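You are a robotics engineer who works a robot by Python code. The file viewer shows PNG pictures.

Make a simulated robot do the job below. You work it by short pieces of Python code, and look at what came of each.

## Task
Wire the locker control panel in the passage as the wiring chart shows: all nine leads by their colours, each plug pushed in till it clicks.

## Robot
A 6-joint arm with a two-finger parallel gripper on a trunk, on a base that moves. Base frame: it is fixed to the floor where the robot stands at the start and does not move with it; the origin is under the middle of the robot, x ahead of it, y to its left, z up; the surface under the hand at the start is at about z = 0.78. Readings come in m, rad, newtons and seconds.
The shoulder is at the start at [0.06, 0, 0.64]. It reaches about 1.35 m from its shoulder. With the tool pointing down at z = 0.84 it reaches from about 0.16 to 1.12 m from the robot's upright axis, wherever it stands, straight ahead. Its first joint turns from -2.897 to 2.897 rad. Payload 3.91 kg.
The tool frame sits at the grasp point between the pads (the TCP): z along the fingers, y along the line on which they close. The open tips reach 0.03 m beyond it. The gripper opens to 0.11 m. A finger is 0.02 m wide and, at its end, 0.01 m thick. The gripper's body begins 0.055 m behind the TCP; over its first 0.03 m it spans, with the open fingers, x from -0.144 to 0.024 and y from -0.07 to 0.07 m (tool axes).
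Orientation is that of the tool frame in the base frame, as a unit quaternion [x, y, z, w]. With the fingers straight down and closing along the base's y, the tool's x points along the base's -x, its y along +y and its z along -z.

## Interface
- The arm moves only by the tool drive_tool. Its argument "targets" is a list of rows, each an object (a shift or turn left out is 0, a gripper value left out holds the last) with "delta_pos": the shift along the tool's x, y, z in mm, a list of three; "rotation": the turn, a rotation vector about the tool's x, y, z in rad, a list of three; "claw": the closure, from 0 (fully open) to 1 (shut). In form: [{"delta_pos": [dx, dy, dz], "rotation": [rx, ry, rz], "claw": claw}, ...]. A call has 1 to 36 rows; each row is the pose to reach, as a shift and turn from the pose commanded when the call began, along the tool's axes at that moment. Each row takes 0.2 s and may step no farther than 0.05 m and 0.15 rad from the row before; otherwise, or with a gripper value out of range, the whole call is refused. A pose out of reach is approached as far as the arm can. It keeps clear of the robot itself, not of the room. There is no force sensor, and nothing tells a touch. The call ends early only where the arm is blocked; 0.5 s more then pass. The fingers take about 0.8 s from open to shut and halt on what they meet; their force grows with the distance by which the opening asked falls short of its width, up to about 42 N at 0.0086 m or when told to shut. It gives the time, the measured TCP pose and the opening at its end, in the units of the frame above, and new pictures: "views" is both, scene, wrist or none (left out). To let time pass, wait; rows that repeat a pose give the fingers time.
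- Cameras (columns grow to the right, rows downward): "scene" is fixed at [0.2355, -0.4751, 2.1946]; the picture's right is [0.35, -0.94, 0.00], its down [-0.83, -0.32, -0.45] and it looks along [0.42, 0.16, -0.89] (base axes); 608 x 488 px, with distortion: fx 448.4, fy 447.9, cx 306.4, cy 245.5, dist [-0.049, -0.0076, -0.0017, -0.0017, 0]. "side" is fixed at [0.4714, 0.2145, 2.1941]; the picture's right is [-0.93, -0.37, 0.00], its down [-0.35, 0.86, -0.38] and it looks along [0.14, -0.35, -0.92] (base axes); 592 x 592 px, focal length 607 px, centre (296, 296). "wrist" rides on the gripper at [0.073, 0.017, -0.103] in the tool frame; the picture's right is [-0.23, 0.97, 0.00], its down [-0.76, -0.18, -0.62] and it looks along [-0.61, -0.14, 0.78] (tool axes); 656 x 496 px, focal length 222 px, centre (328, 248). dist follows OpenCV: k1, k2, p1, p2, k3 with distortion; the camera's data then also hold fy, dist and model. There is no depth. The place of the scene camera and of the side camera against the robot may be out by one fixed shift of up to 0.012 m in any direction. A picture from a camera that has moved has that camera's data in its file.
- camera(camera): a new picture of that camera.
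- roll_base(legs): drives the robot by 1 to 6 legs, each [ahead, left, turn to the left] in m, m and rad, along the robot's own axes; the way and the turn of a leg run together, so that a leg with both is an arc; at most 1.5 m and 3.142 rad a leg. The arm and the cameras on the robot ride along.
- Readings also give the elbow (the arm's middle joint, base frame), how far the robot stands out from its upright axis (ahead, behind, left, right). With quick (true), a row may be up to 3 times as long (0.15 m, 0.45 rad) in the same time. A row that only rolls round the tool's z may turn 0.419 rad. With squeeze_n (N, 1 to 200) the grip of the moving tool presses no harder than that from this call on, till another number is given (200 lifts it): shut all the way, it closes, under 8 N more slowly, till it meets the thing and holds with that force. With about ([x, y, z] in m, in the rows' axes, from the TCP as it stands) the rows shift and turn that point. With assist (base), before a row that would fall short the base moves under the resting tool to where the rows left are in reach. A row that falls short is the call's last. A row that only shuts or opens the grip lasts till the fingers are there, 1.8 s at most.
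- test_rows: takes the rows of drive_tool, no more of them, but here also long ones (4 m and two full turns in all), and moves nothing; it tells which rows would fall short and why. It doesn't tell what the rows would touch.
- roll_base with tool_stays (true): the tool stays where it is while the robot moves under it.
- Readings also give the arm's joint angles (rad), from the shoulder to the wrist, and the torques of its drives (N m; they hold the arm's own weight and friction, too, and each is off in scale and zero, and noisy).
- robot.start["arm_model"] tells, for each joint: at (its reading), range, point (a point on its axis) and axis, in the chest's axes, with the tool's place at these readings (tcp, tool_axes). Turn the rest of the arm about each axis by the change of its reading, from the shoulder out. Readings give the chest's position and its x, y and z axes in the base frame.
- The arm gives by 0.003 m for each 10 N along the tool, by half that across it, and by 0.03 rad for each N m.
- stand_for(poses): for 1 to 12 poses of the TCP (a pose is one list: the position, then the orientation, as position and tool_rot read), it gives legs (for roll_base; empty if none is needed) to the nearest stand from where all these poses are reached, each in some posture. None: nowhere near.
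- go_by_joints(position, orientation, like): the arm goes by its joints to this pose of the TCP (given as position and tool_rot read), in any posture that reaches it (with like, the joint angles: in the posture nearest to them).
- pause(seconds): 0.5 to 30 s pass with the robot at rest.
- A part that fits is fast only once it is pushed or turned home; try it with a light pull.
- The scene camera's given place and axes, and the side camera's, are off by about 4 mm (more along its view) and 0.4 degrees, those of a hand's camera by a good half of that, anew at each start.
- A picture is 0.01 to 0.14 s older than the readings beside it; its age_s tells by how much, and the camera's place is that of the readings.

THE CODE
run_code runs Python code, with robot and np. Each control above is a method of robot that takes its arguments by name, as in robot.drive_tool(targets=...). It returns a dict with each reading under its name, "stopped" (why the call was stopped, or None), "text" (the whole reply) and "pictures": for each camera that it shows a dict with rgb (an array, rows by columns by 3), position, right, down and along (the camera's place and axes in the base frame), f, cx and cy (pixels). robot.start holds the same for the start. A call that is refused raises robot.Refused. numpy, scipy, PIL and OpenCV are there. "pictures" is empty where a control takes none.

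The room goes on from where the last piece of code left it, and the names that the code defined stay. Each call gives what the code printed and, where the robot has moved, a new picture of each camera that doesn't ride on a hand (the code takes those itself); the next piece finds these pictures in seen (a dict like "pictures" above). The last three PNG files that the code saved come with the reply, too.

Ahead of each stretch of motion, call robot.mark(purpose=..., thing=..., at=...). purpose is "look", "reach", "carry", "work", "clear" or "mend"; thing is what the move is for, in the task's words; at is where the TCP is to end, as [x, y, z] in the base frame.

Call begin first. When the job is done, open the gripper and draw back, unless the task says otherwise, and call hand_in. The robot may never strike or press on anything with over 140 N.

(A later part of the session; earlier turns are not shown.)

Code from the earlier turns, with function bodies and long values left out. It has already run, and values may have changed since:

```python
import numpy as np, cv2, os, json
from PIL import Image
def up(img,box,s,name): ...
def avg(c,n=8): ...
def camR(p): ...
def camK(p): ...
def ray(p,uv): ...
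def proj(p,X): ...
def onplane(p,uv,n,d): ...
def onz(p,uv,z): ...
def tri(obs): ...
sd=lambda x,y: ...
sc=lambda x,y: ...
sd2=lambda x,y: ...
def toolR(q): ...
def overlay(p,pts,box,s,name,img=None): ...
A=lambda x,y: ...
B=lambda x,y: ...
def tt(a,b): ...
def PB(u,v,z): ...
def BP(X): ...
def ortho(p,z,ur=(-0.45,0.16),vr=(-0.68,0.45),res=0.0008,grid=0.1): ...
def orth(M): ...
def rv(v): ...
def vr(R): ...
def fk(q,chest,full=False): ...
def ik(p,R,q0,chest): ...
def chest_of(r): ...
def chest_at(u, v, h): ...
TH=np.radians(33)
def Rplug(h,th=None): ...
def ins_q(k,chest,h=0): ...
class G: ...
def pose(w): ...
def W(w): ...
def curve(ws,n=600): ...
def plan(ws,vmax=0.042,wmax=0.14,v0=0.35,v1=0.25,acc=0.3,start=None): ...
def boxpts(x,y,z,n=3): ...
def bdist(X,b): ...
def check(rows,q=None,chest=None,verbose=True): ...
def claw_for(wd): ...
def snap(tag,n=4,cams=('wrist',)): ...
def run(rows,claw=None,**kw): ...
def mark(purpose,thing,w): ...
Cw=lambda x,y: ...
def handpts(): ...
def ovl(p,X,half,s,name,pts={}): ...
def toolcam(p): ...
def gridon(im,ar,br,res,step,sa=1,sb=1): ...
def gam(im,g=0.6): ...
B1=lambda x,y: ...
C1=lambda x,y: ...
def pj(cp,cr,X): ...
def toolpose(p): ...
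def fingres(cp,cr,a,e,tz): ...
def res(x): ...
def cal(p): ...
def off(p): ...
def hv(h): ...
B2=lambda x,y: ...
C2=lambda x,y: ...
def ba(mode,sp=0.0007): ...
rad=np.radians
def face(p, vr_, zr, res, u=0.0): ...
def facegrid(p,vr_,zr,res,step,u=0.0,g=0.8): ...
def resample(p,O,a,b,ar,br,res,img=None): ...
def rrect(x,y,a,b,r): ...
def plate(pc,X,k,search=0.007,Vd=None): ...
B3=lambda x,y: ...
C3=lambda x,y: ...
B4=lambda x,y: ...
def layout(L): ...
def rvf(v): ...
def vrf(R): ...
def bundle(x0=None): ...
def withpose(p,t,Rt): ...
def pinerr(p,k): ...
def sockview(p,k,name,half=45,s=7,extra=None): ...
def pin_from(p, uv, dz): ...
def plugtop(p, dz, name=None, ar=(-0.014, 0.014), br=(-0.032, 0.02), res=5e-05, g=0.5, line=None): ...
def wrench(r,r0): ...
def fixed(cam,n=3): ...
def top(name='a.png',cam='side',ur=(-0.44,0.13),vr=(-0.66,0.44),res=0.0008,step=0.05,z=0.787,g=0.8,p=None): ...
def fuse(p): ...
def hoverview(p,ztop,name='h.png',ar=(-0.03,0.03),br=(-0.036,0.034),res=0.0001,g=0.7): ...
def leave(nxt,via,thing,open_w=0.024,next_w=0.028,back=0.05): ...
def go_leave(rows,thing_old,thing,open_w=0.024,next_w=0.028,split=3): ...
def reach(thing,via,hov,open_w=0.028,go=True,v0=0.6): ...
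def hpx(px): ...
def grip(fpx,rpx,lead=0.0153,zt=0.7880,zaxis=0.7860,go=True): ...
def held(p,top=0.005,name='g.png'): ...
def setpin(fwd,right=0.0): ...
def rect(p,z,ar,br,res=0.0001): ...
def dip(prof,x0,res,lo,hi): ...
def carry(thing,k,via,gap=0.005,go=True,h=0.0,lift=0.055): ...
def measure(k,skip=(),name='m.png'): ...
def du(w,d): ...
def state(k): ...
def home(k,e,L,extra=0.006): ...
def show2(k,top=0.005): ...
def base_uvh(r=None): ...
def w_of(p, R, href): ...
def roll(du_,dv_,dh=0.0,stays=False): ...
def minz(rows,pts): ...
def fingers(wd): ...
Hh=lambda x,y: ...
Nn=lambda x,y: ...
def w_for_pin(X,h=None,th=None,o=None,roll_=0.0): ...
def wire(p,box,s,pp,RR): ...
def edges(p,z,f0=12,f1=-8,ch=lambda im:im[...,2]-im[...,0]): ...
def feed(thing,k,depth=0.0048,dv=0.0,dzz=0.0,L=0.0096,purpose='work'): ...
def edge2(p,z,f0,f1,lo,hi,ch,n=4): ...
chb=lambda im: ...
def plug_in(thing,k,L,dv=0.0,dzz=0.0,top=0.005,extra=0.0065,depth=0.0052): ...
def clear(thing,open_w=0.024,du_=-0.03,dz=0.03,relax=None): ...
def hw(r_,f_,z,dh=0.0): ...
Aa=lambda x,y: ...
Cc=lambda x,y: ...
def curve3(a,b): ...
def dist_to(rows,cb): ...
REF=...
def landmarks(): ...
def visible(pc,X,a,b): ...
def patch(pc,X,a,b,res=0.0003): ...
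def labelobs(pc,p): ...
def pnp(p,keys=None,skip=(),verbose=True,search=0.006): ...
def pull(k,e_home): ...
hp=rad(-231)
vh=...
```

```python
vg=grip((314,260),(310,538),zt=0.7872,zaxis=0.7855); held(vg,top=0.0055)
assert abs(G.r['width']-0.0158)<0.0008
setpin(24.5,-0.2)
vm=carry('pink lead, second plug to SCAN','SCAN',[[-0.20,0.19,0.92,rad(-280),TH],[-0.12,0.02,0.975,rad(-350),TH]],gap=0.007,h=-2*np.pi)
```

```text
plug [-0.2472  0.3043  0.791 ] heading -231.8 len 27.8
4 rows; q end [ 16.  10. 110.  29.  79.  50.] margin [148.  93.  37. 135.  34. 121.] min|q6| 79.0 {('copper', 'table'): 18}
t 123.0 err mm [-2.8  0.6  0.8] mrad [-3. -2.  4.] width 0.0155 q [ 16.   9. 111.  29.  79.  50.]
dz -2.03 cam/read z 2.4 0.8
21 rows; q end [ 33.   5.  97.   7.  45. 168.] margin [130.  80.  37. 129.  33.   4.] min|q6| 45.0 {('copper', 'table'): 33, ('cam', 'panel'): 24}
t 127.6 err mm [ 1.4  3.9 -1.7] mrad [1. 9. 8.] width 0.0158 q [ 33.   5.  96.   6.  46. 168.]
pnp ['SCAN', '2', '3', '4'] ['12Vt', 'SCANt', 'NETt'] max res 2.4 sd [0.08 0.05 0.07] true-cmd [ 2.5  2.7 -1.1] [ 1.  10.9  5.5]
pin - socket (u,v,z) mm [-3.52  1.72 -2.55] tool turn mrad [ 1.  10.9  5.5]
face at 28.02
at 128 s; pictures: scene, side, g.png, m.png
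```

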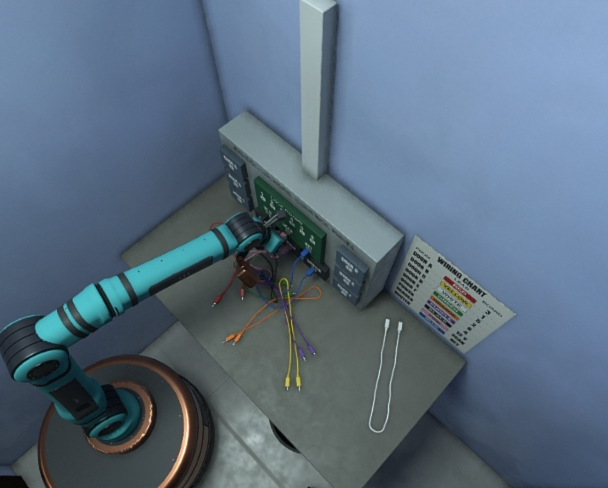

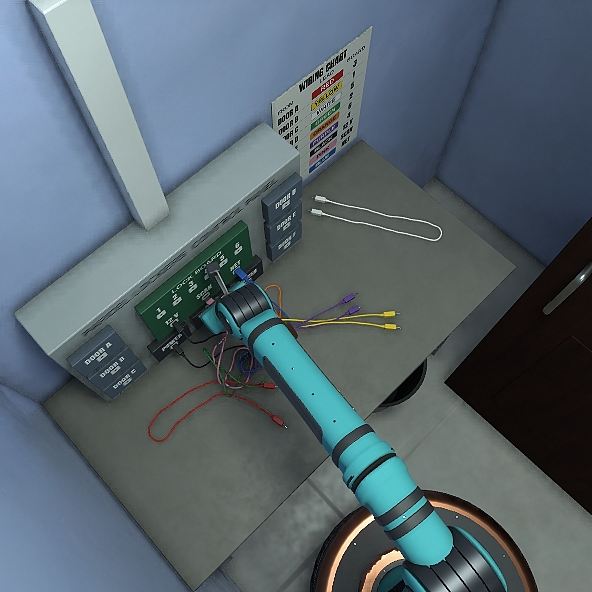

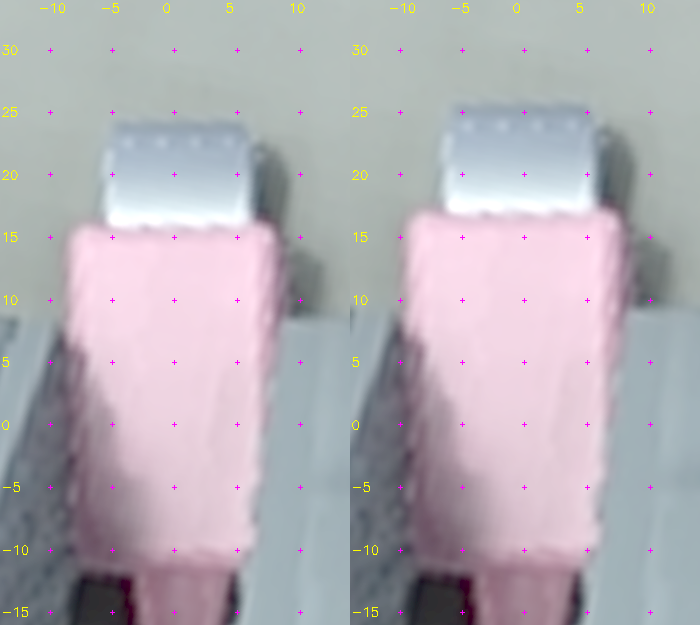

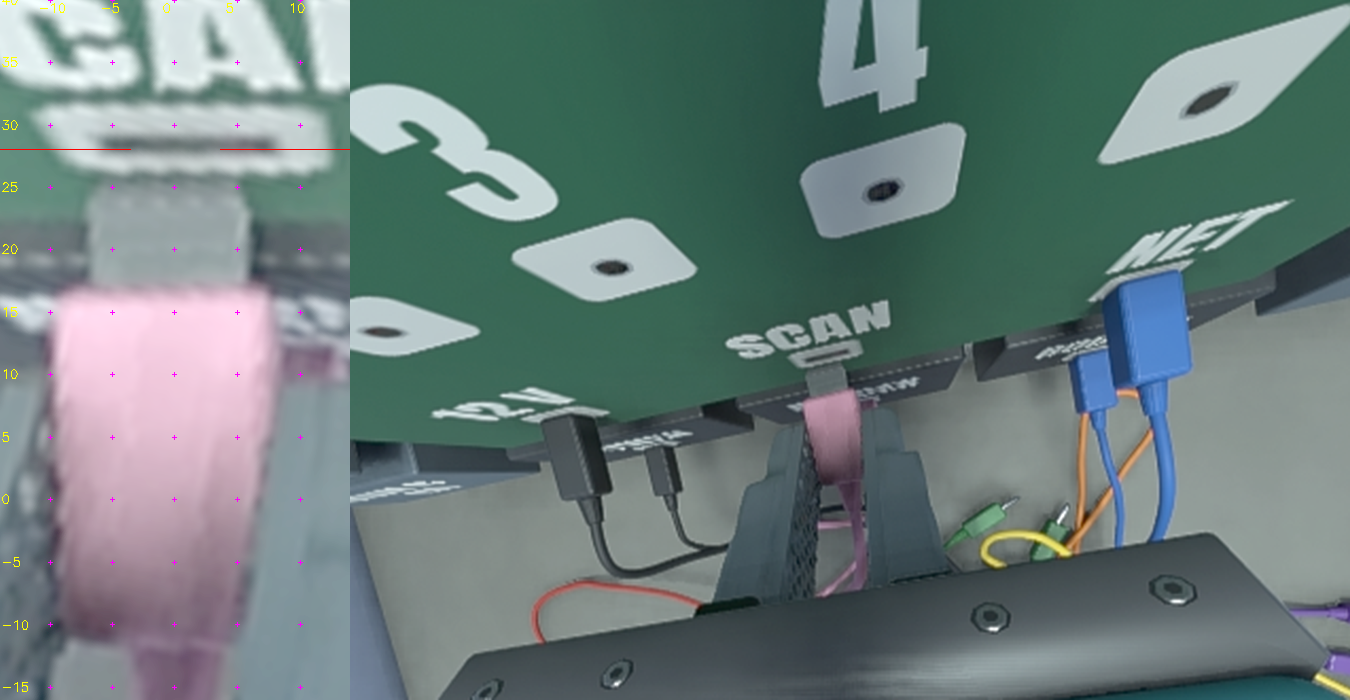

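```python
setpin(25.5,-0.2); G.e=pinerr(vm,'SCAN'); REF.append(vm)
ok=plug_in('push pink plug into SCAN','SCAN',0.0092,dzz=-0.0004,top=0.0055,extra=0.006,depth=0.0048)
```

```text
pin - socket (u,v,z) mm [-2.52  1.72 -2.56] tool turn mrad [ 1.  10.9  5.5]
t 129.1 err mm [-0.   3.3 -0.7] mrad [ 2. 15.  6.] width 0.0158 q [ 33.   6.  95.   6.  47. 168.]
pin - socket (u,v,z) mm [ 2.44 -0.2   0.76] tool turn mrad [ 1.2 16.6  6.8]
   force [-5.   1.1 -1.6] ['2', '3', '4', '5']
t 130.1 err mm [-3.9  2.3  0.2] mrad [ 3. 22.  7.] width 0.0158 q [ 33.   7.  94.   6.  47. 169.]
pin - socket (u,v,z) mm [ 8.94 -0.24  0.62] tool turn mrad [ 1.7 23.3  6.1]
   force [-14.6   0.1  -1.2] ['2', '3', '4', '5']
t 130.6 err mm [ 3.1  2.3 -0.3] mrad [-1.  4.  3.] width 0.0158 q [ 33.   6.  95.   6.  46. 169.]
pin - socket (u,v,z) mm [ 8.97 -0.25  0.68] tool turn mrad [-1.5  6.3  3.2]
   force [ 5.5 -1.2  1.8] ['2', '3', '4', '5']
face at 16.43
face at 16.5
holds
at 131 s; pictures: scene, side, m.png
```

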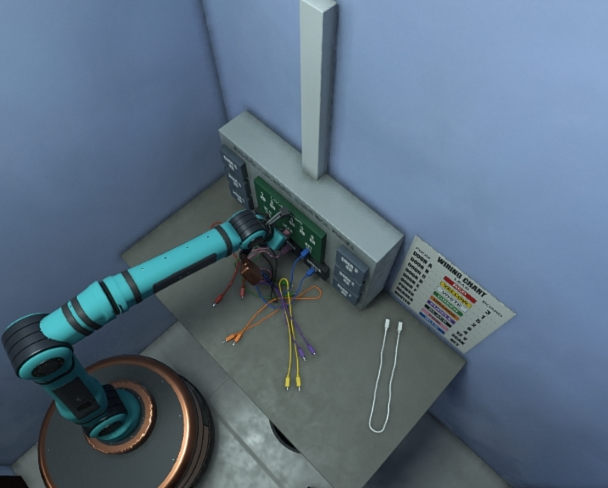

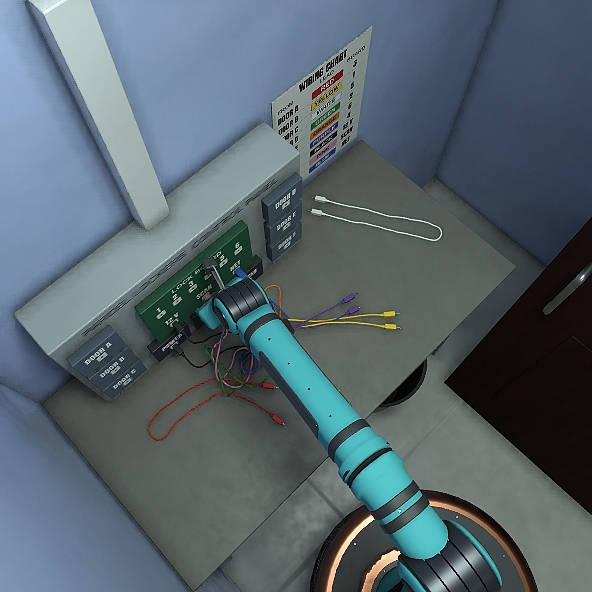

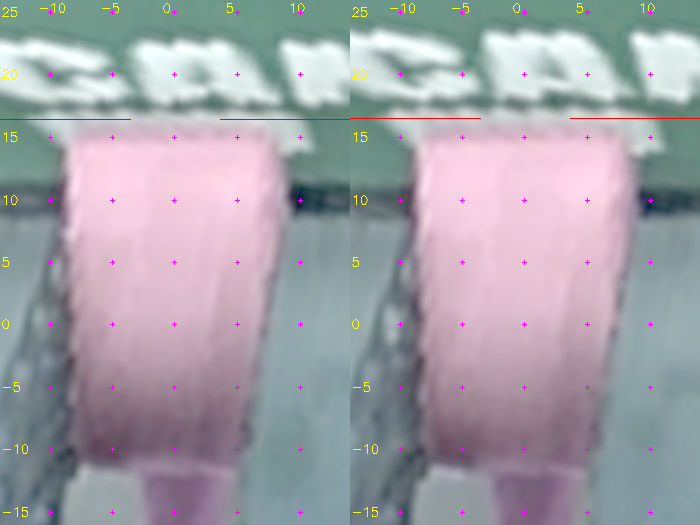

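```python
w=G.w.copy(); run([du(w,0.004),du(w,0.008),du(w,0.0105)]); eh=state('SCAN'); G.vhome=G.vs
run([du(w,0.005),du(w,0.0015)]); state('SCAN'); show2('SCAN',0.0055)
```

```text
t 131.5 err mm [-5.6  2.3  0.7] mrad [ 0. 31.  1.] width 0.0158 q [ 33.   7.  94.   6.  48. 169.]
pin - socket (u,v,z) mm [ 9.28 -0.04  0.57] tool turn mrad [-0.5 32.1  2.1]
   force [-25.    0.7  -2.2] ['2', '3', '4', '5']
t 132.2 err mm [ 0.9  2.7 -0.3] mrad [-0. 11.  4.] width 0.0158 q [ 33.   6.  95.   6.  47. 169.]
pin - socket (u,v,z) mm [9.27 0.03 0.67] tool turn mrad [-0.8 13.9  2.9]
   force [-1.2 -0.2  2.1] ['2', '3', '4', '5']
face at 16.04
face at 16.16
at 132 s; pictures: scene, side, m.png
```

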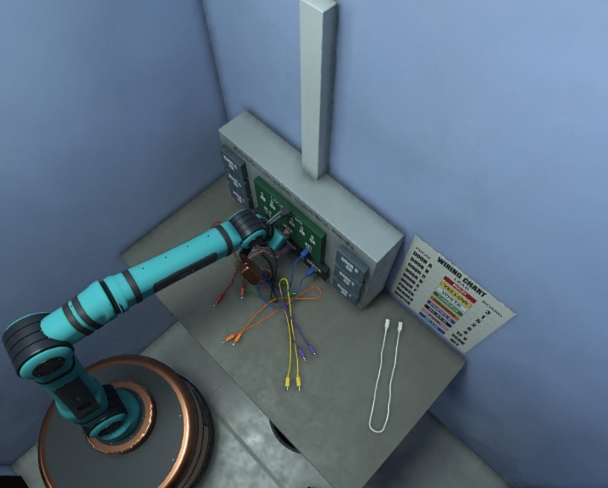

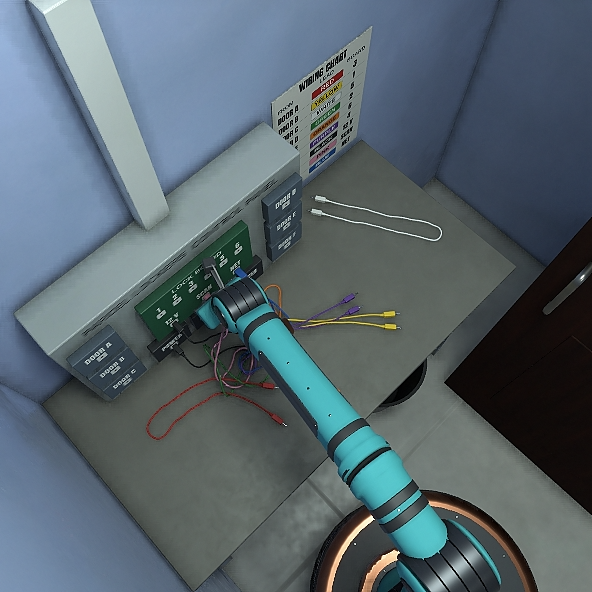

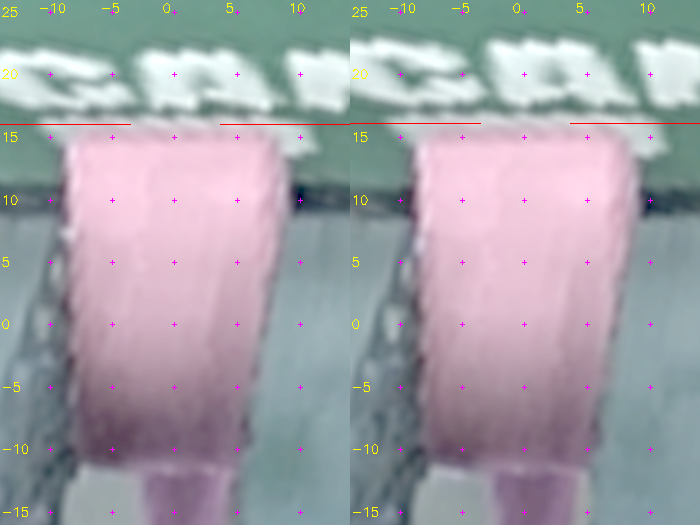

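```python
G.done.add('SCAN'); clear('pink lead, plug in SCAN',open_w=0.027,du_=-0.012,dz=0.028,relax=0.0)
G.oi=np.array([0.001,0.0027,-0.0005]); THi=TH+rad(0.5)
def to_plug(k,lead=0.016,h=-2*np.pi,o=None,th=None):
    return np.r_[BP(G.S[k])+[-lead,0,0]-(G.oi if o is None else o),G.L[2]+h-0.004,THi if th is None else th,0]
wn=to_plug('NET',0.0165); w1=wn.copy(); w1[0]-=0.008; w1[2]+=0.04
rows=plan([w1,wn],v0=0.5,v1=0.2); qs,marg,cl=check(rows); assert min(cl.values())>0.003
mark('reach','blue plug in NET',wn); run(rows,claw=claw_for(0.027))
G.dz=0.0; setpin(16.0+13.0,0); p=snap('re',6); pnp(p,skip=('NET',)); e=pinerr(p,'NET')
Image.fromarray(plugtop(p,0.0065-e[2],br=(-0.026,0.02),ar=(-0.02,0.02),res=0.00008,line='NET')).save('m.png')
```

```text
t 133.7 err mm [ 0.3  3.  -2.7] mrad [ 0. 10.  1.] width 0.0269 q [ 33.   5.  94.   6.  49. 169.]
5 rows; q end [ 41.   8.  93.  12.  47. 158.] margin [123.  89.  54. 152.  66.   5.] min|q6| 47.0 {('cam', 'panel'): 13}
t 135.2 err mm [1.8 3.2 0.1] mrad [1. 4. 7.] width 0.0269 q [ 40.   8.  93.  12.  47. 158.]
pnp ['4', '5', '6'] ['SCANt', '5t', '6t'] max res 1.6 sd [0.2  0.17 0.14] true-cmd [1.5 2.2 0.2] [3.2 7.7 8.2]
pin - socket (u,v,z) mm [12.83 -0.16  0.62] tool turn mrad [ 3.2 -1.   4.1]
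face at 16.17
at 135 s; pictures: scene, side, m.png
```

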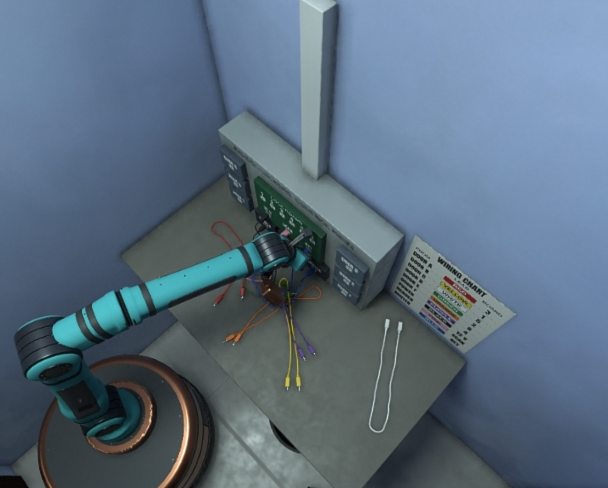

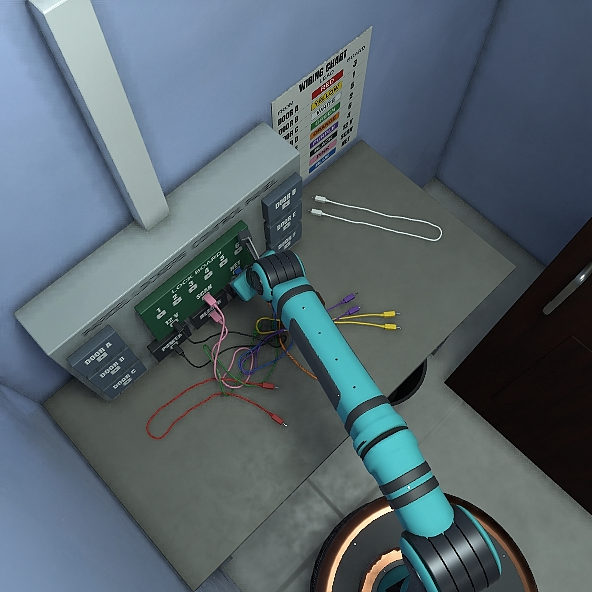

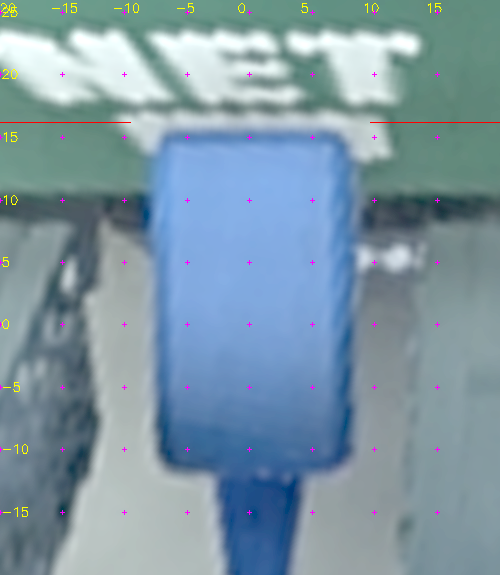

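```python
w=G.w.copy(); mark('work','press blue plug home in NET',du(w,0.001))
run([w],claw=1.0); G.r0=G.r; state('NET'); pa=G.vs
run([du(w,0.004),du(w,0.008),du(w,0.0105)]); state('NET'); pb=G.vs
run([du(w,0.005),du(w,0.0005)]); state('NET'); pc_=G.vs
Image.fromarray(np.hstack([plugtop(p,0.006,br=(-0.026,0.016),res=0.00008,line='NET') for p in (pa,pb,pc_)])).save('m.png')
```

```text
t 135.7 err mm [1.8 3.  0.1] mrad [ 4.  9. -1.] width 0.0147 q [ 40.   8.  93.  12.  47. 159.]
pin - socket (u,v,z) mm [12.78 -0.77  0.65] tool turn mrad [ 3.5  0.3 -4.4]
   force [0. 0. 0.] ['4', '5', '6']
t 136.7 err mm [-8.2  2.7  1.3] mrad [ 4. 38.  1.] width 0.0147 q [ 40.   9.  92.  11.  49. 160.]
pin - socket (u,v,z) mm [13.1  -0.89  0.56] tool turn mrad [ 3.4 28.1 -1.8]
   force [-34.7   1.9  -2.4] ['4', '5', '6']
t 137.4 err mm [0.5 3.2 0.6] mrad [ 1. 15. -1.] width 0.0147 q [ 40.   8.  93.  11.  47. 159.]
pin - socket (u,v,z) mm [13.12 -0.71  0.6 ] tool turn mrad [ 2.7  6.  -5.2]
   force [-5.8 -1.5  1.8] ['4', '5', '6']
face at 16.22
face at 15.73
face at 15.84
at 137 s; pictures: scene, side, m.png
```

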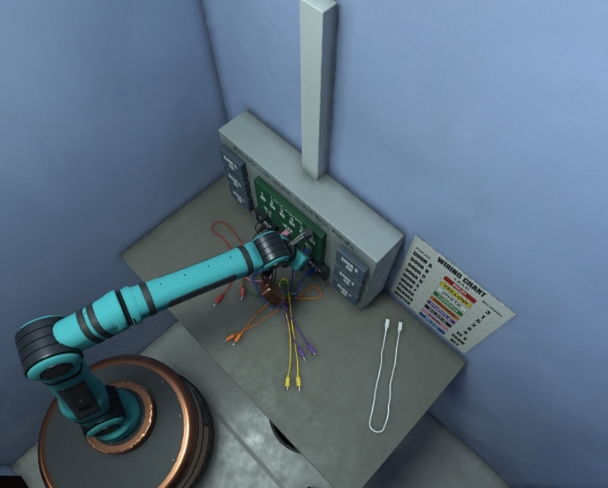

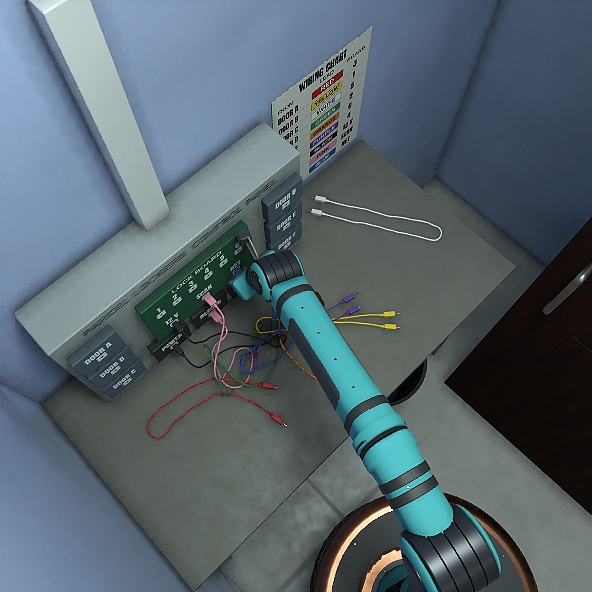

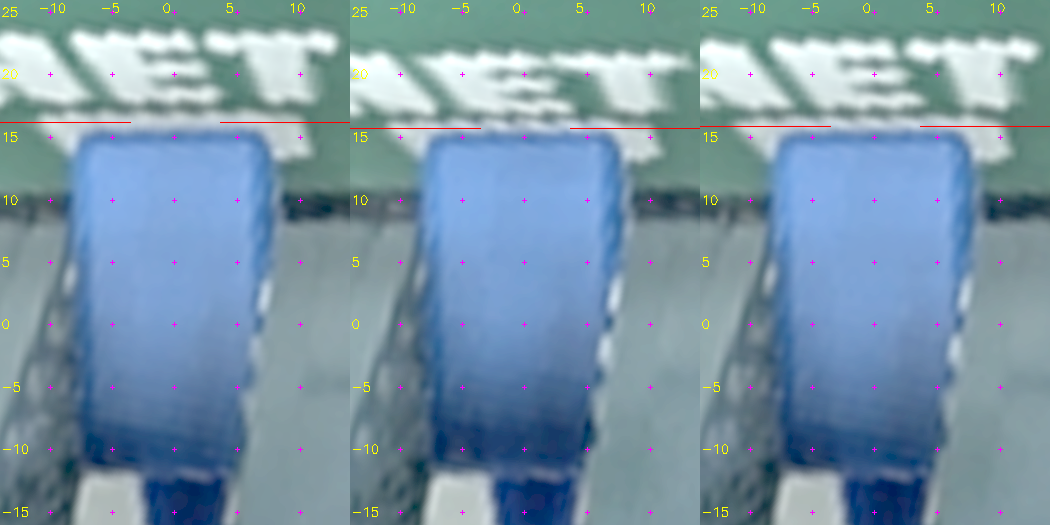

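```python
run([du(G.w,-0.003),du(G.w,-0.0052)]); e=state('NET')
clear('blue lead, plug in NET',open_w=0.027,du_=-0.02,dz=0.045)
top('a.png',ur=(-0.40,0.12),vr=(-0.62,0.34),res=0.0007)
```

```text
t 138.1 err mm [ 6.1  2.5 -0.8] mrad [-1. -3.  4.] width 0.0147 q [ 41.   8.  94.  12.  46. 158.]
pin - socket (u,v,z) mm [12.9  -0.63  0.63] tool turn mrad [  2.6 -10.6  -0.8]
   force [ 8.6 -0.2  1.9] ['E', '4', '5', '6']
t 140.0 err mm [ 2.9  2.  -1.7] mrad [-0. 12.  5.] width 0.0266 q [ 41.   6.  91.  11.  52. 159.]
at 140 s; pictures: scene, side, a.png
```

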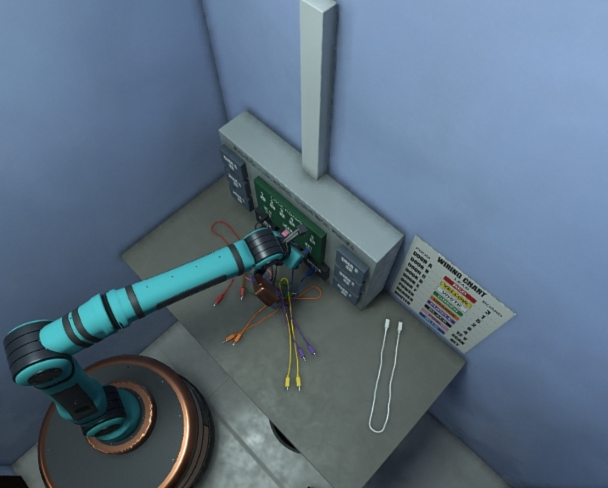

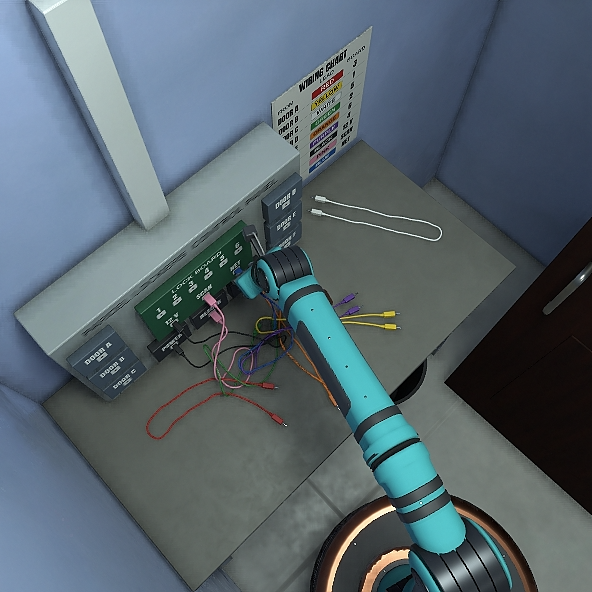

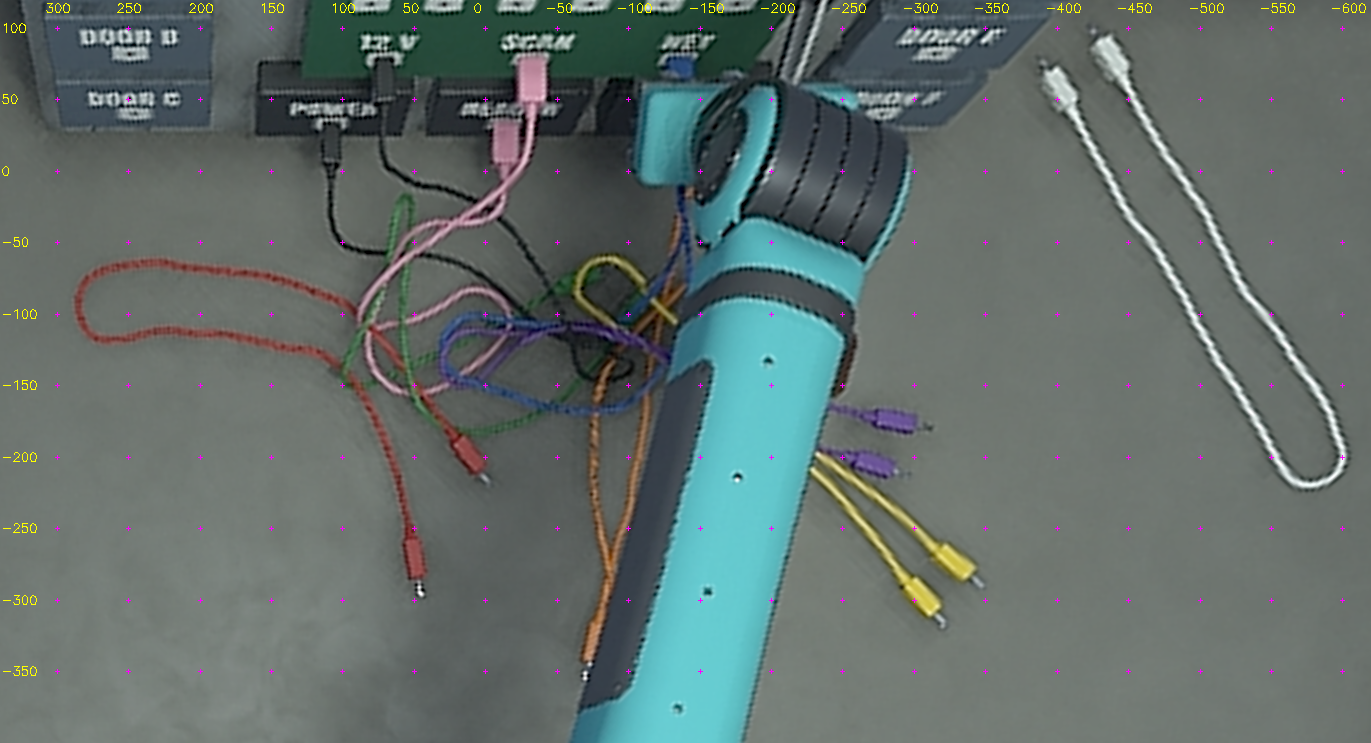

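```python
rows=plan([[-0.14,-0.11,1.01,rad(-340),TH],[-0.2,-0.13,0.95,rad(-285),TH]],v0=0.6,v1=0.5); qs,marg,cl=check(rows); assert marg.min()>0.02
mark('reach','purple lead, first plug',[-0.174,-0.29,0.786,rad(-95),TH]); run(rows)
pt=snap('tangle',8); pnp(pt); up(gam(pt['rgb'],0.75),(100,0,656,330),2.6,'a.png')
ps,pq=fixed('side'),fixed('scene'); up(gam(pq['rgb'],0.7),(205,215,335,345),8,'b.png')
```

```text
11 rows; q end [56.  6. 97. 31. 88. 69.] margin [108.  85.  49. 130.  27.  21.] min|q6| 52.0 {}
t 142.6 err mm [1.1 2.8 1. ] mrad [-0.  4.  6.] width 0.0266 q [56.  6. 97. 31. 88. 69.]
pnp ['F'] ['ROUTERl', 'ROUTERr'] max res 0.5 sd [0.37 0.54 0.63] true-cmd [0.4 1.5 2. ] [-3.1  4.3  5. ]
at 143 s; pictures: scene, side, a.png, b.png
```

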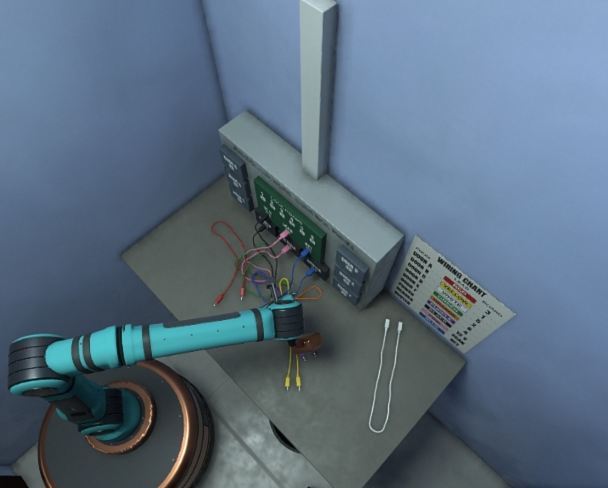

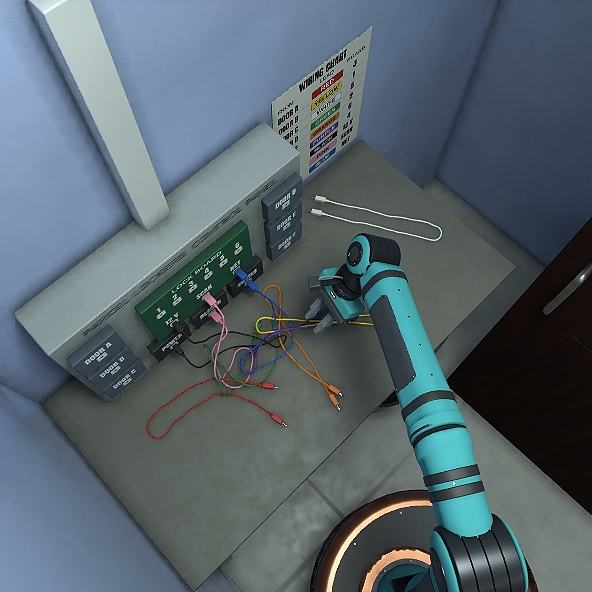

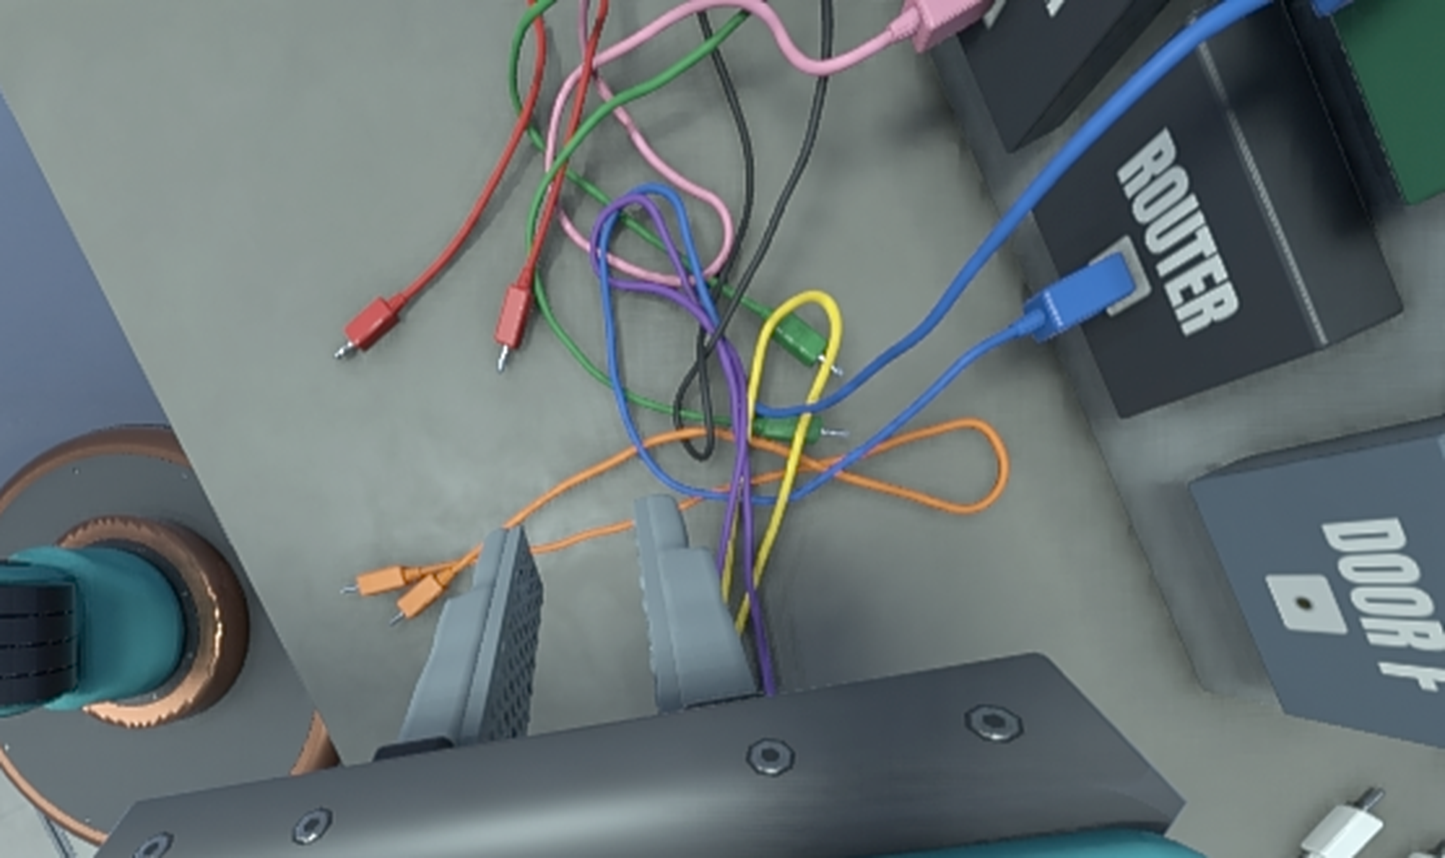

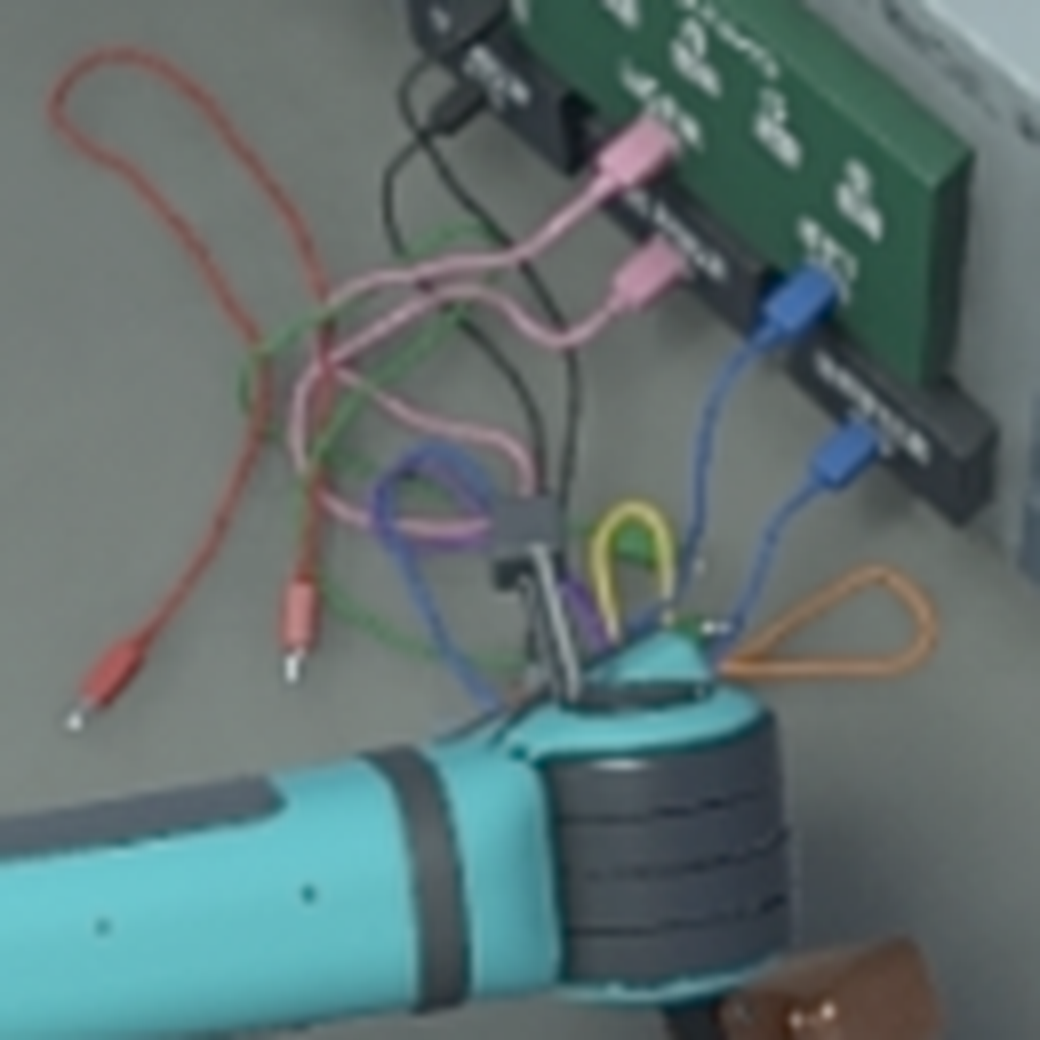

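```python
hp=rad(-96)
vh=reach('purple lead, first plug',[[-0.26,-0.22,0.95,rad(-215),rad(26)],[-0.23,-0.29,0.93,rad(-130),rad(28)],[-0.174,-0.292,0.86,hp,TH]],[-0.174,-0.292,0.812,hp,TH],open_w=0.022,v0=0.5)
hoverview(vh,0.7905); up(gam(vh['rgb'],0.8),(190,110,470,290),3,'a.png')
```

```text
27 rows; q end [ 47.  12. 104. -37.  60. -88.] margin [107.  91.  43. 127.   7.  83.] min|q6| 60.0 {('copper', 'panel'): 32}
t 148.5 err mm [ 0.6  2.4 -0.4] mrad [1. 9. 1.] width 0.0217 q [ 47.  12. 104. -37.  60. -88.]
at 148 s; pictures: scene, side, h.png, a.png
```

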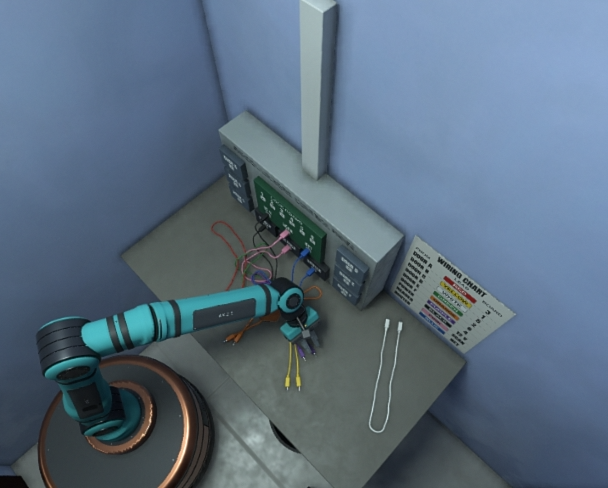

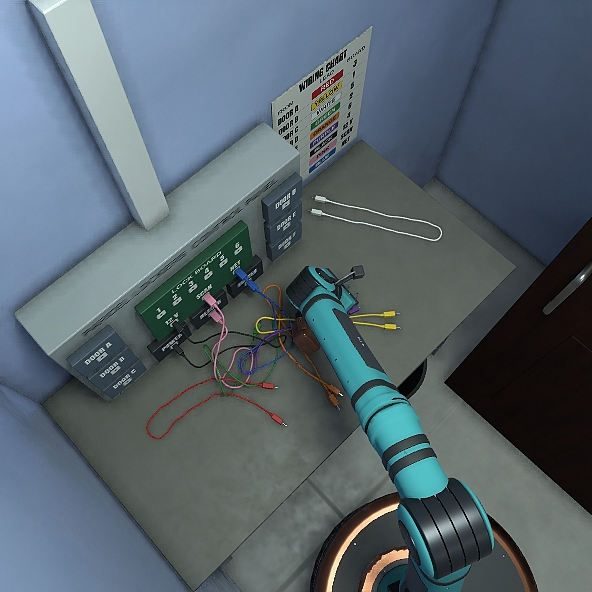

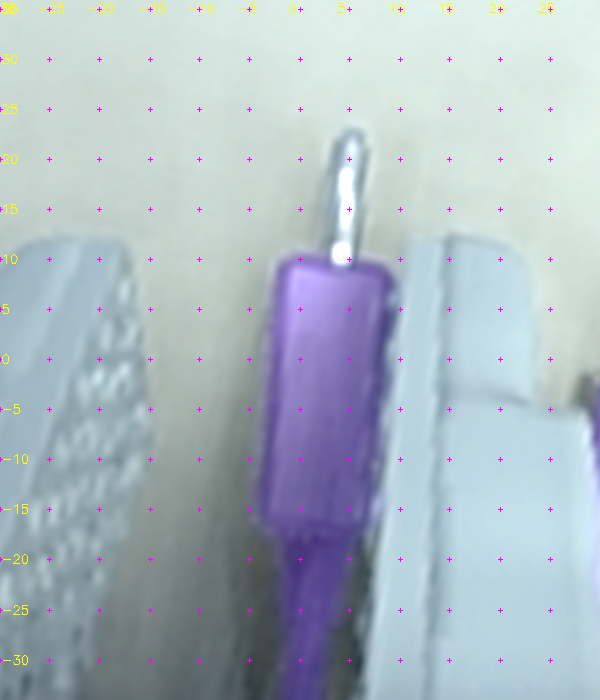

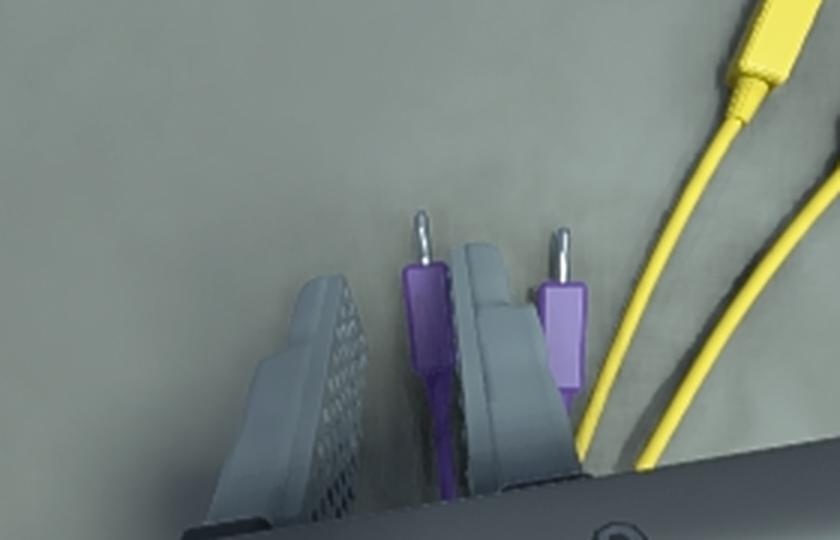

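```python
G.oc=np.array([0.0,0.0021,0.0006])
vg=grip((336,257),(311,532),zt=0.7872,zaxis=0.7857); held(vg,top=0.005); print(wrench(G.r,vh['r']))
```

```text
plug [-0.1788 -0.3001  0.7905] heading -101.2 len 27.6
4 rows; q end [ 46.  13. 105. -38.  61. -82.] margin [117.  96.  42. 126.  54.  86.] min|q6| 60.0 {('copper', 'table'): 19}
t 150.1 err mm [0.8 2.2 0.1] mrad [ 1. 14.  0.] width 0.0106 q [ 46.  13. 105. -38.  62. -82.]
dz -1.87 cam/read z 2.3 0.1
[-0.1 -0.8 -0.3]
at 150 s; pictures: scene, side, g.png
```

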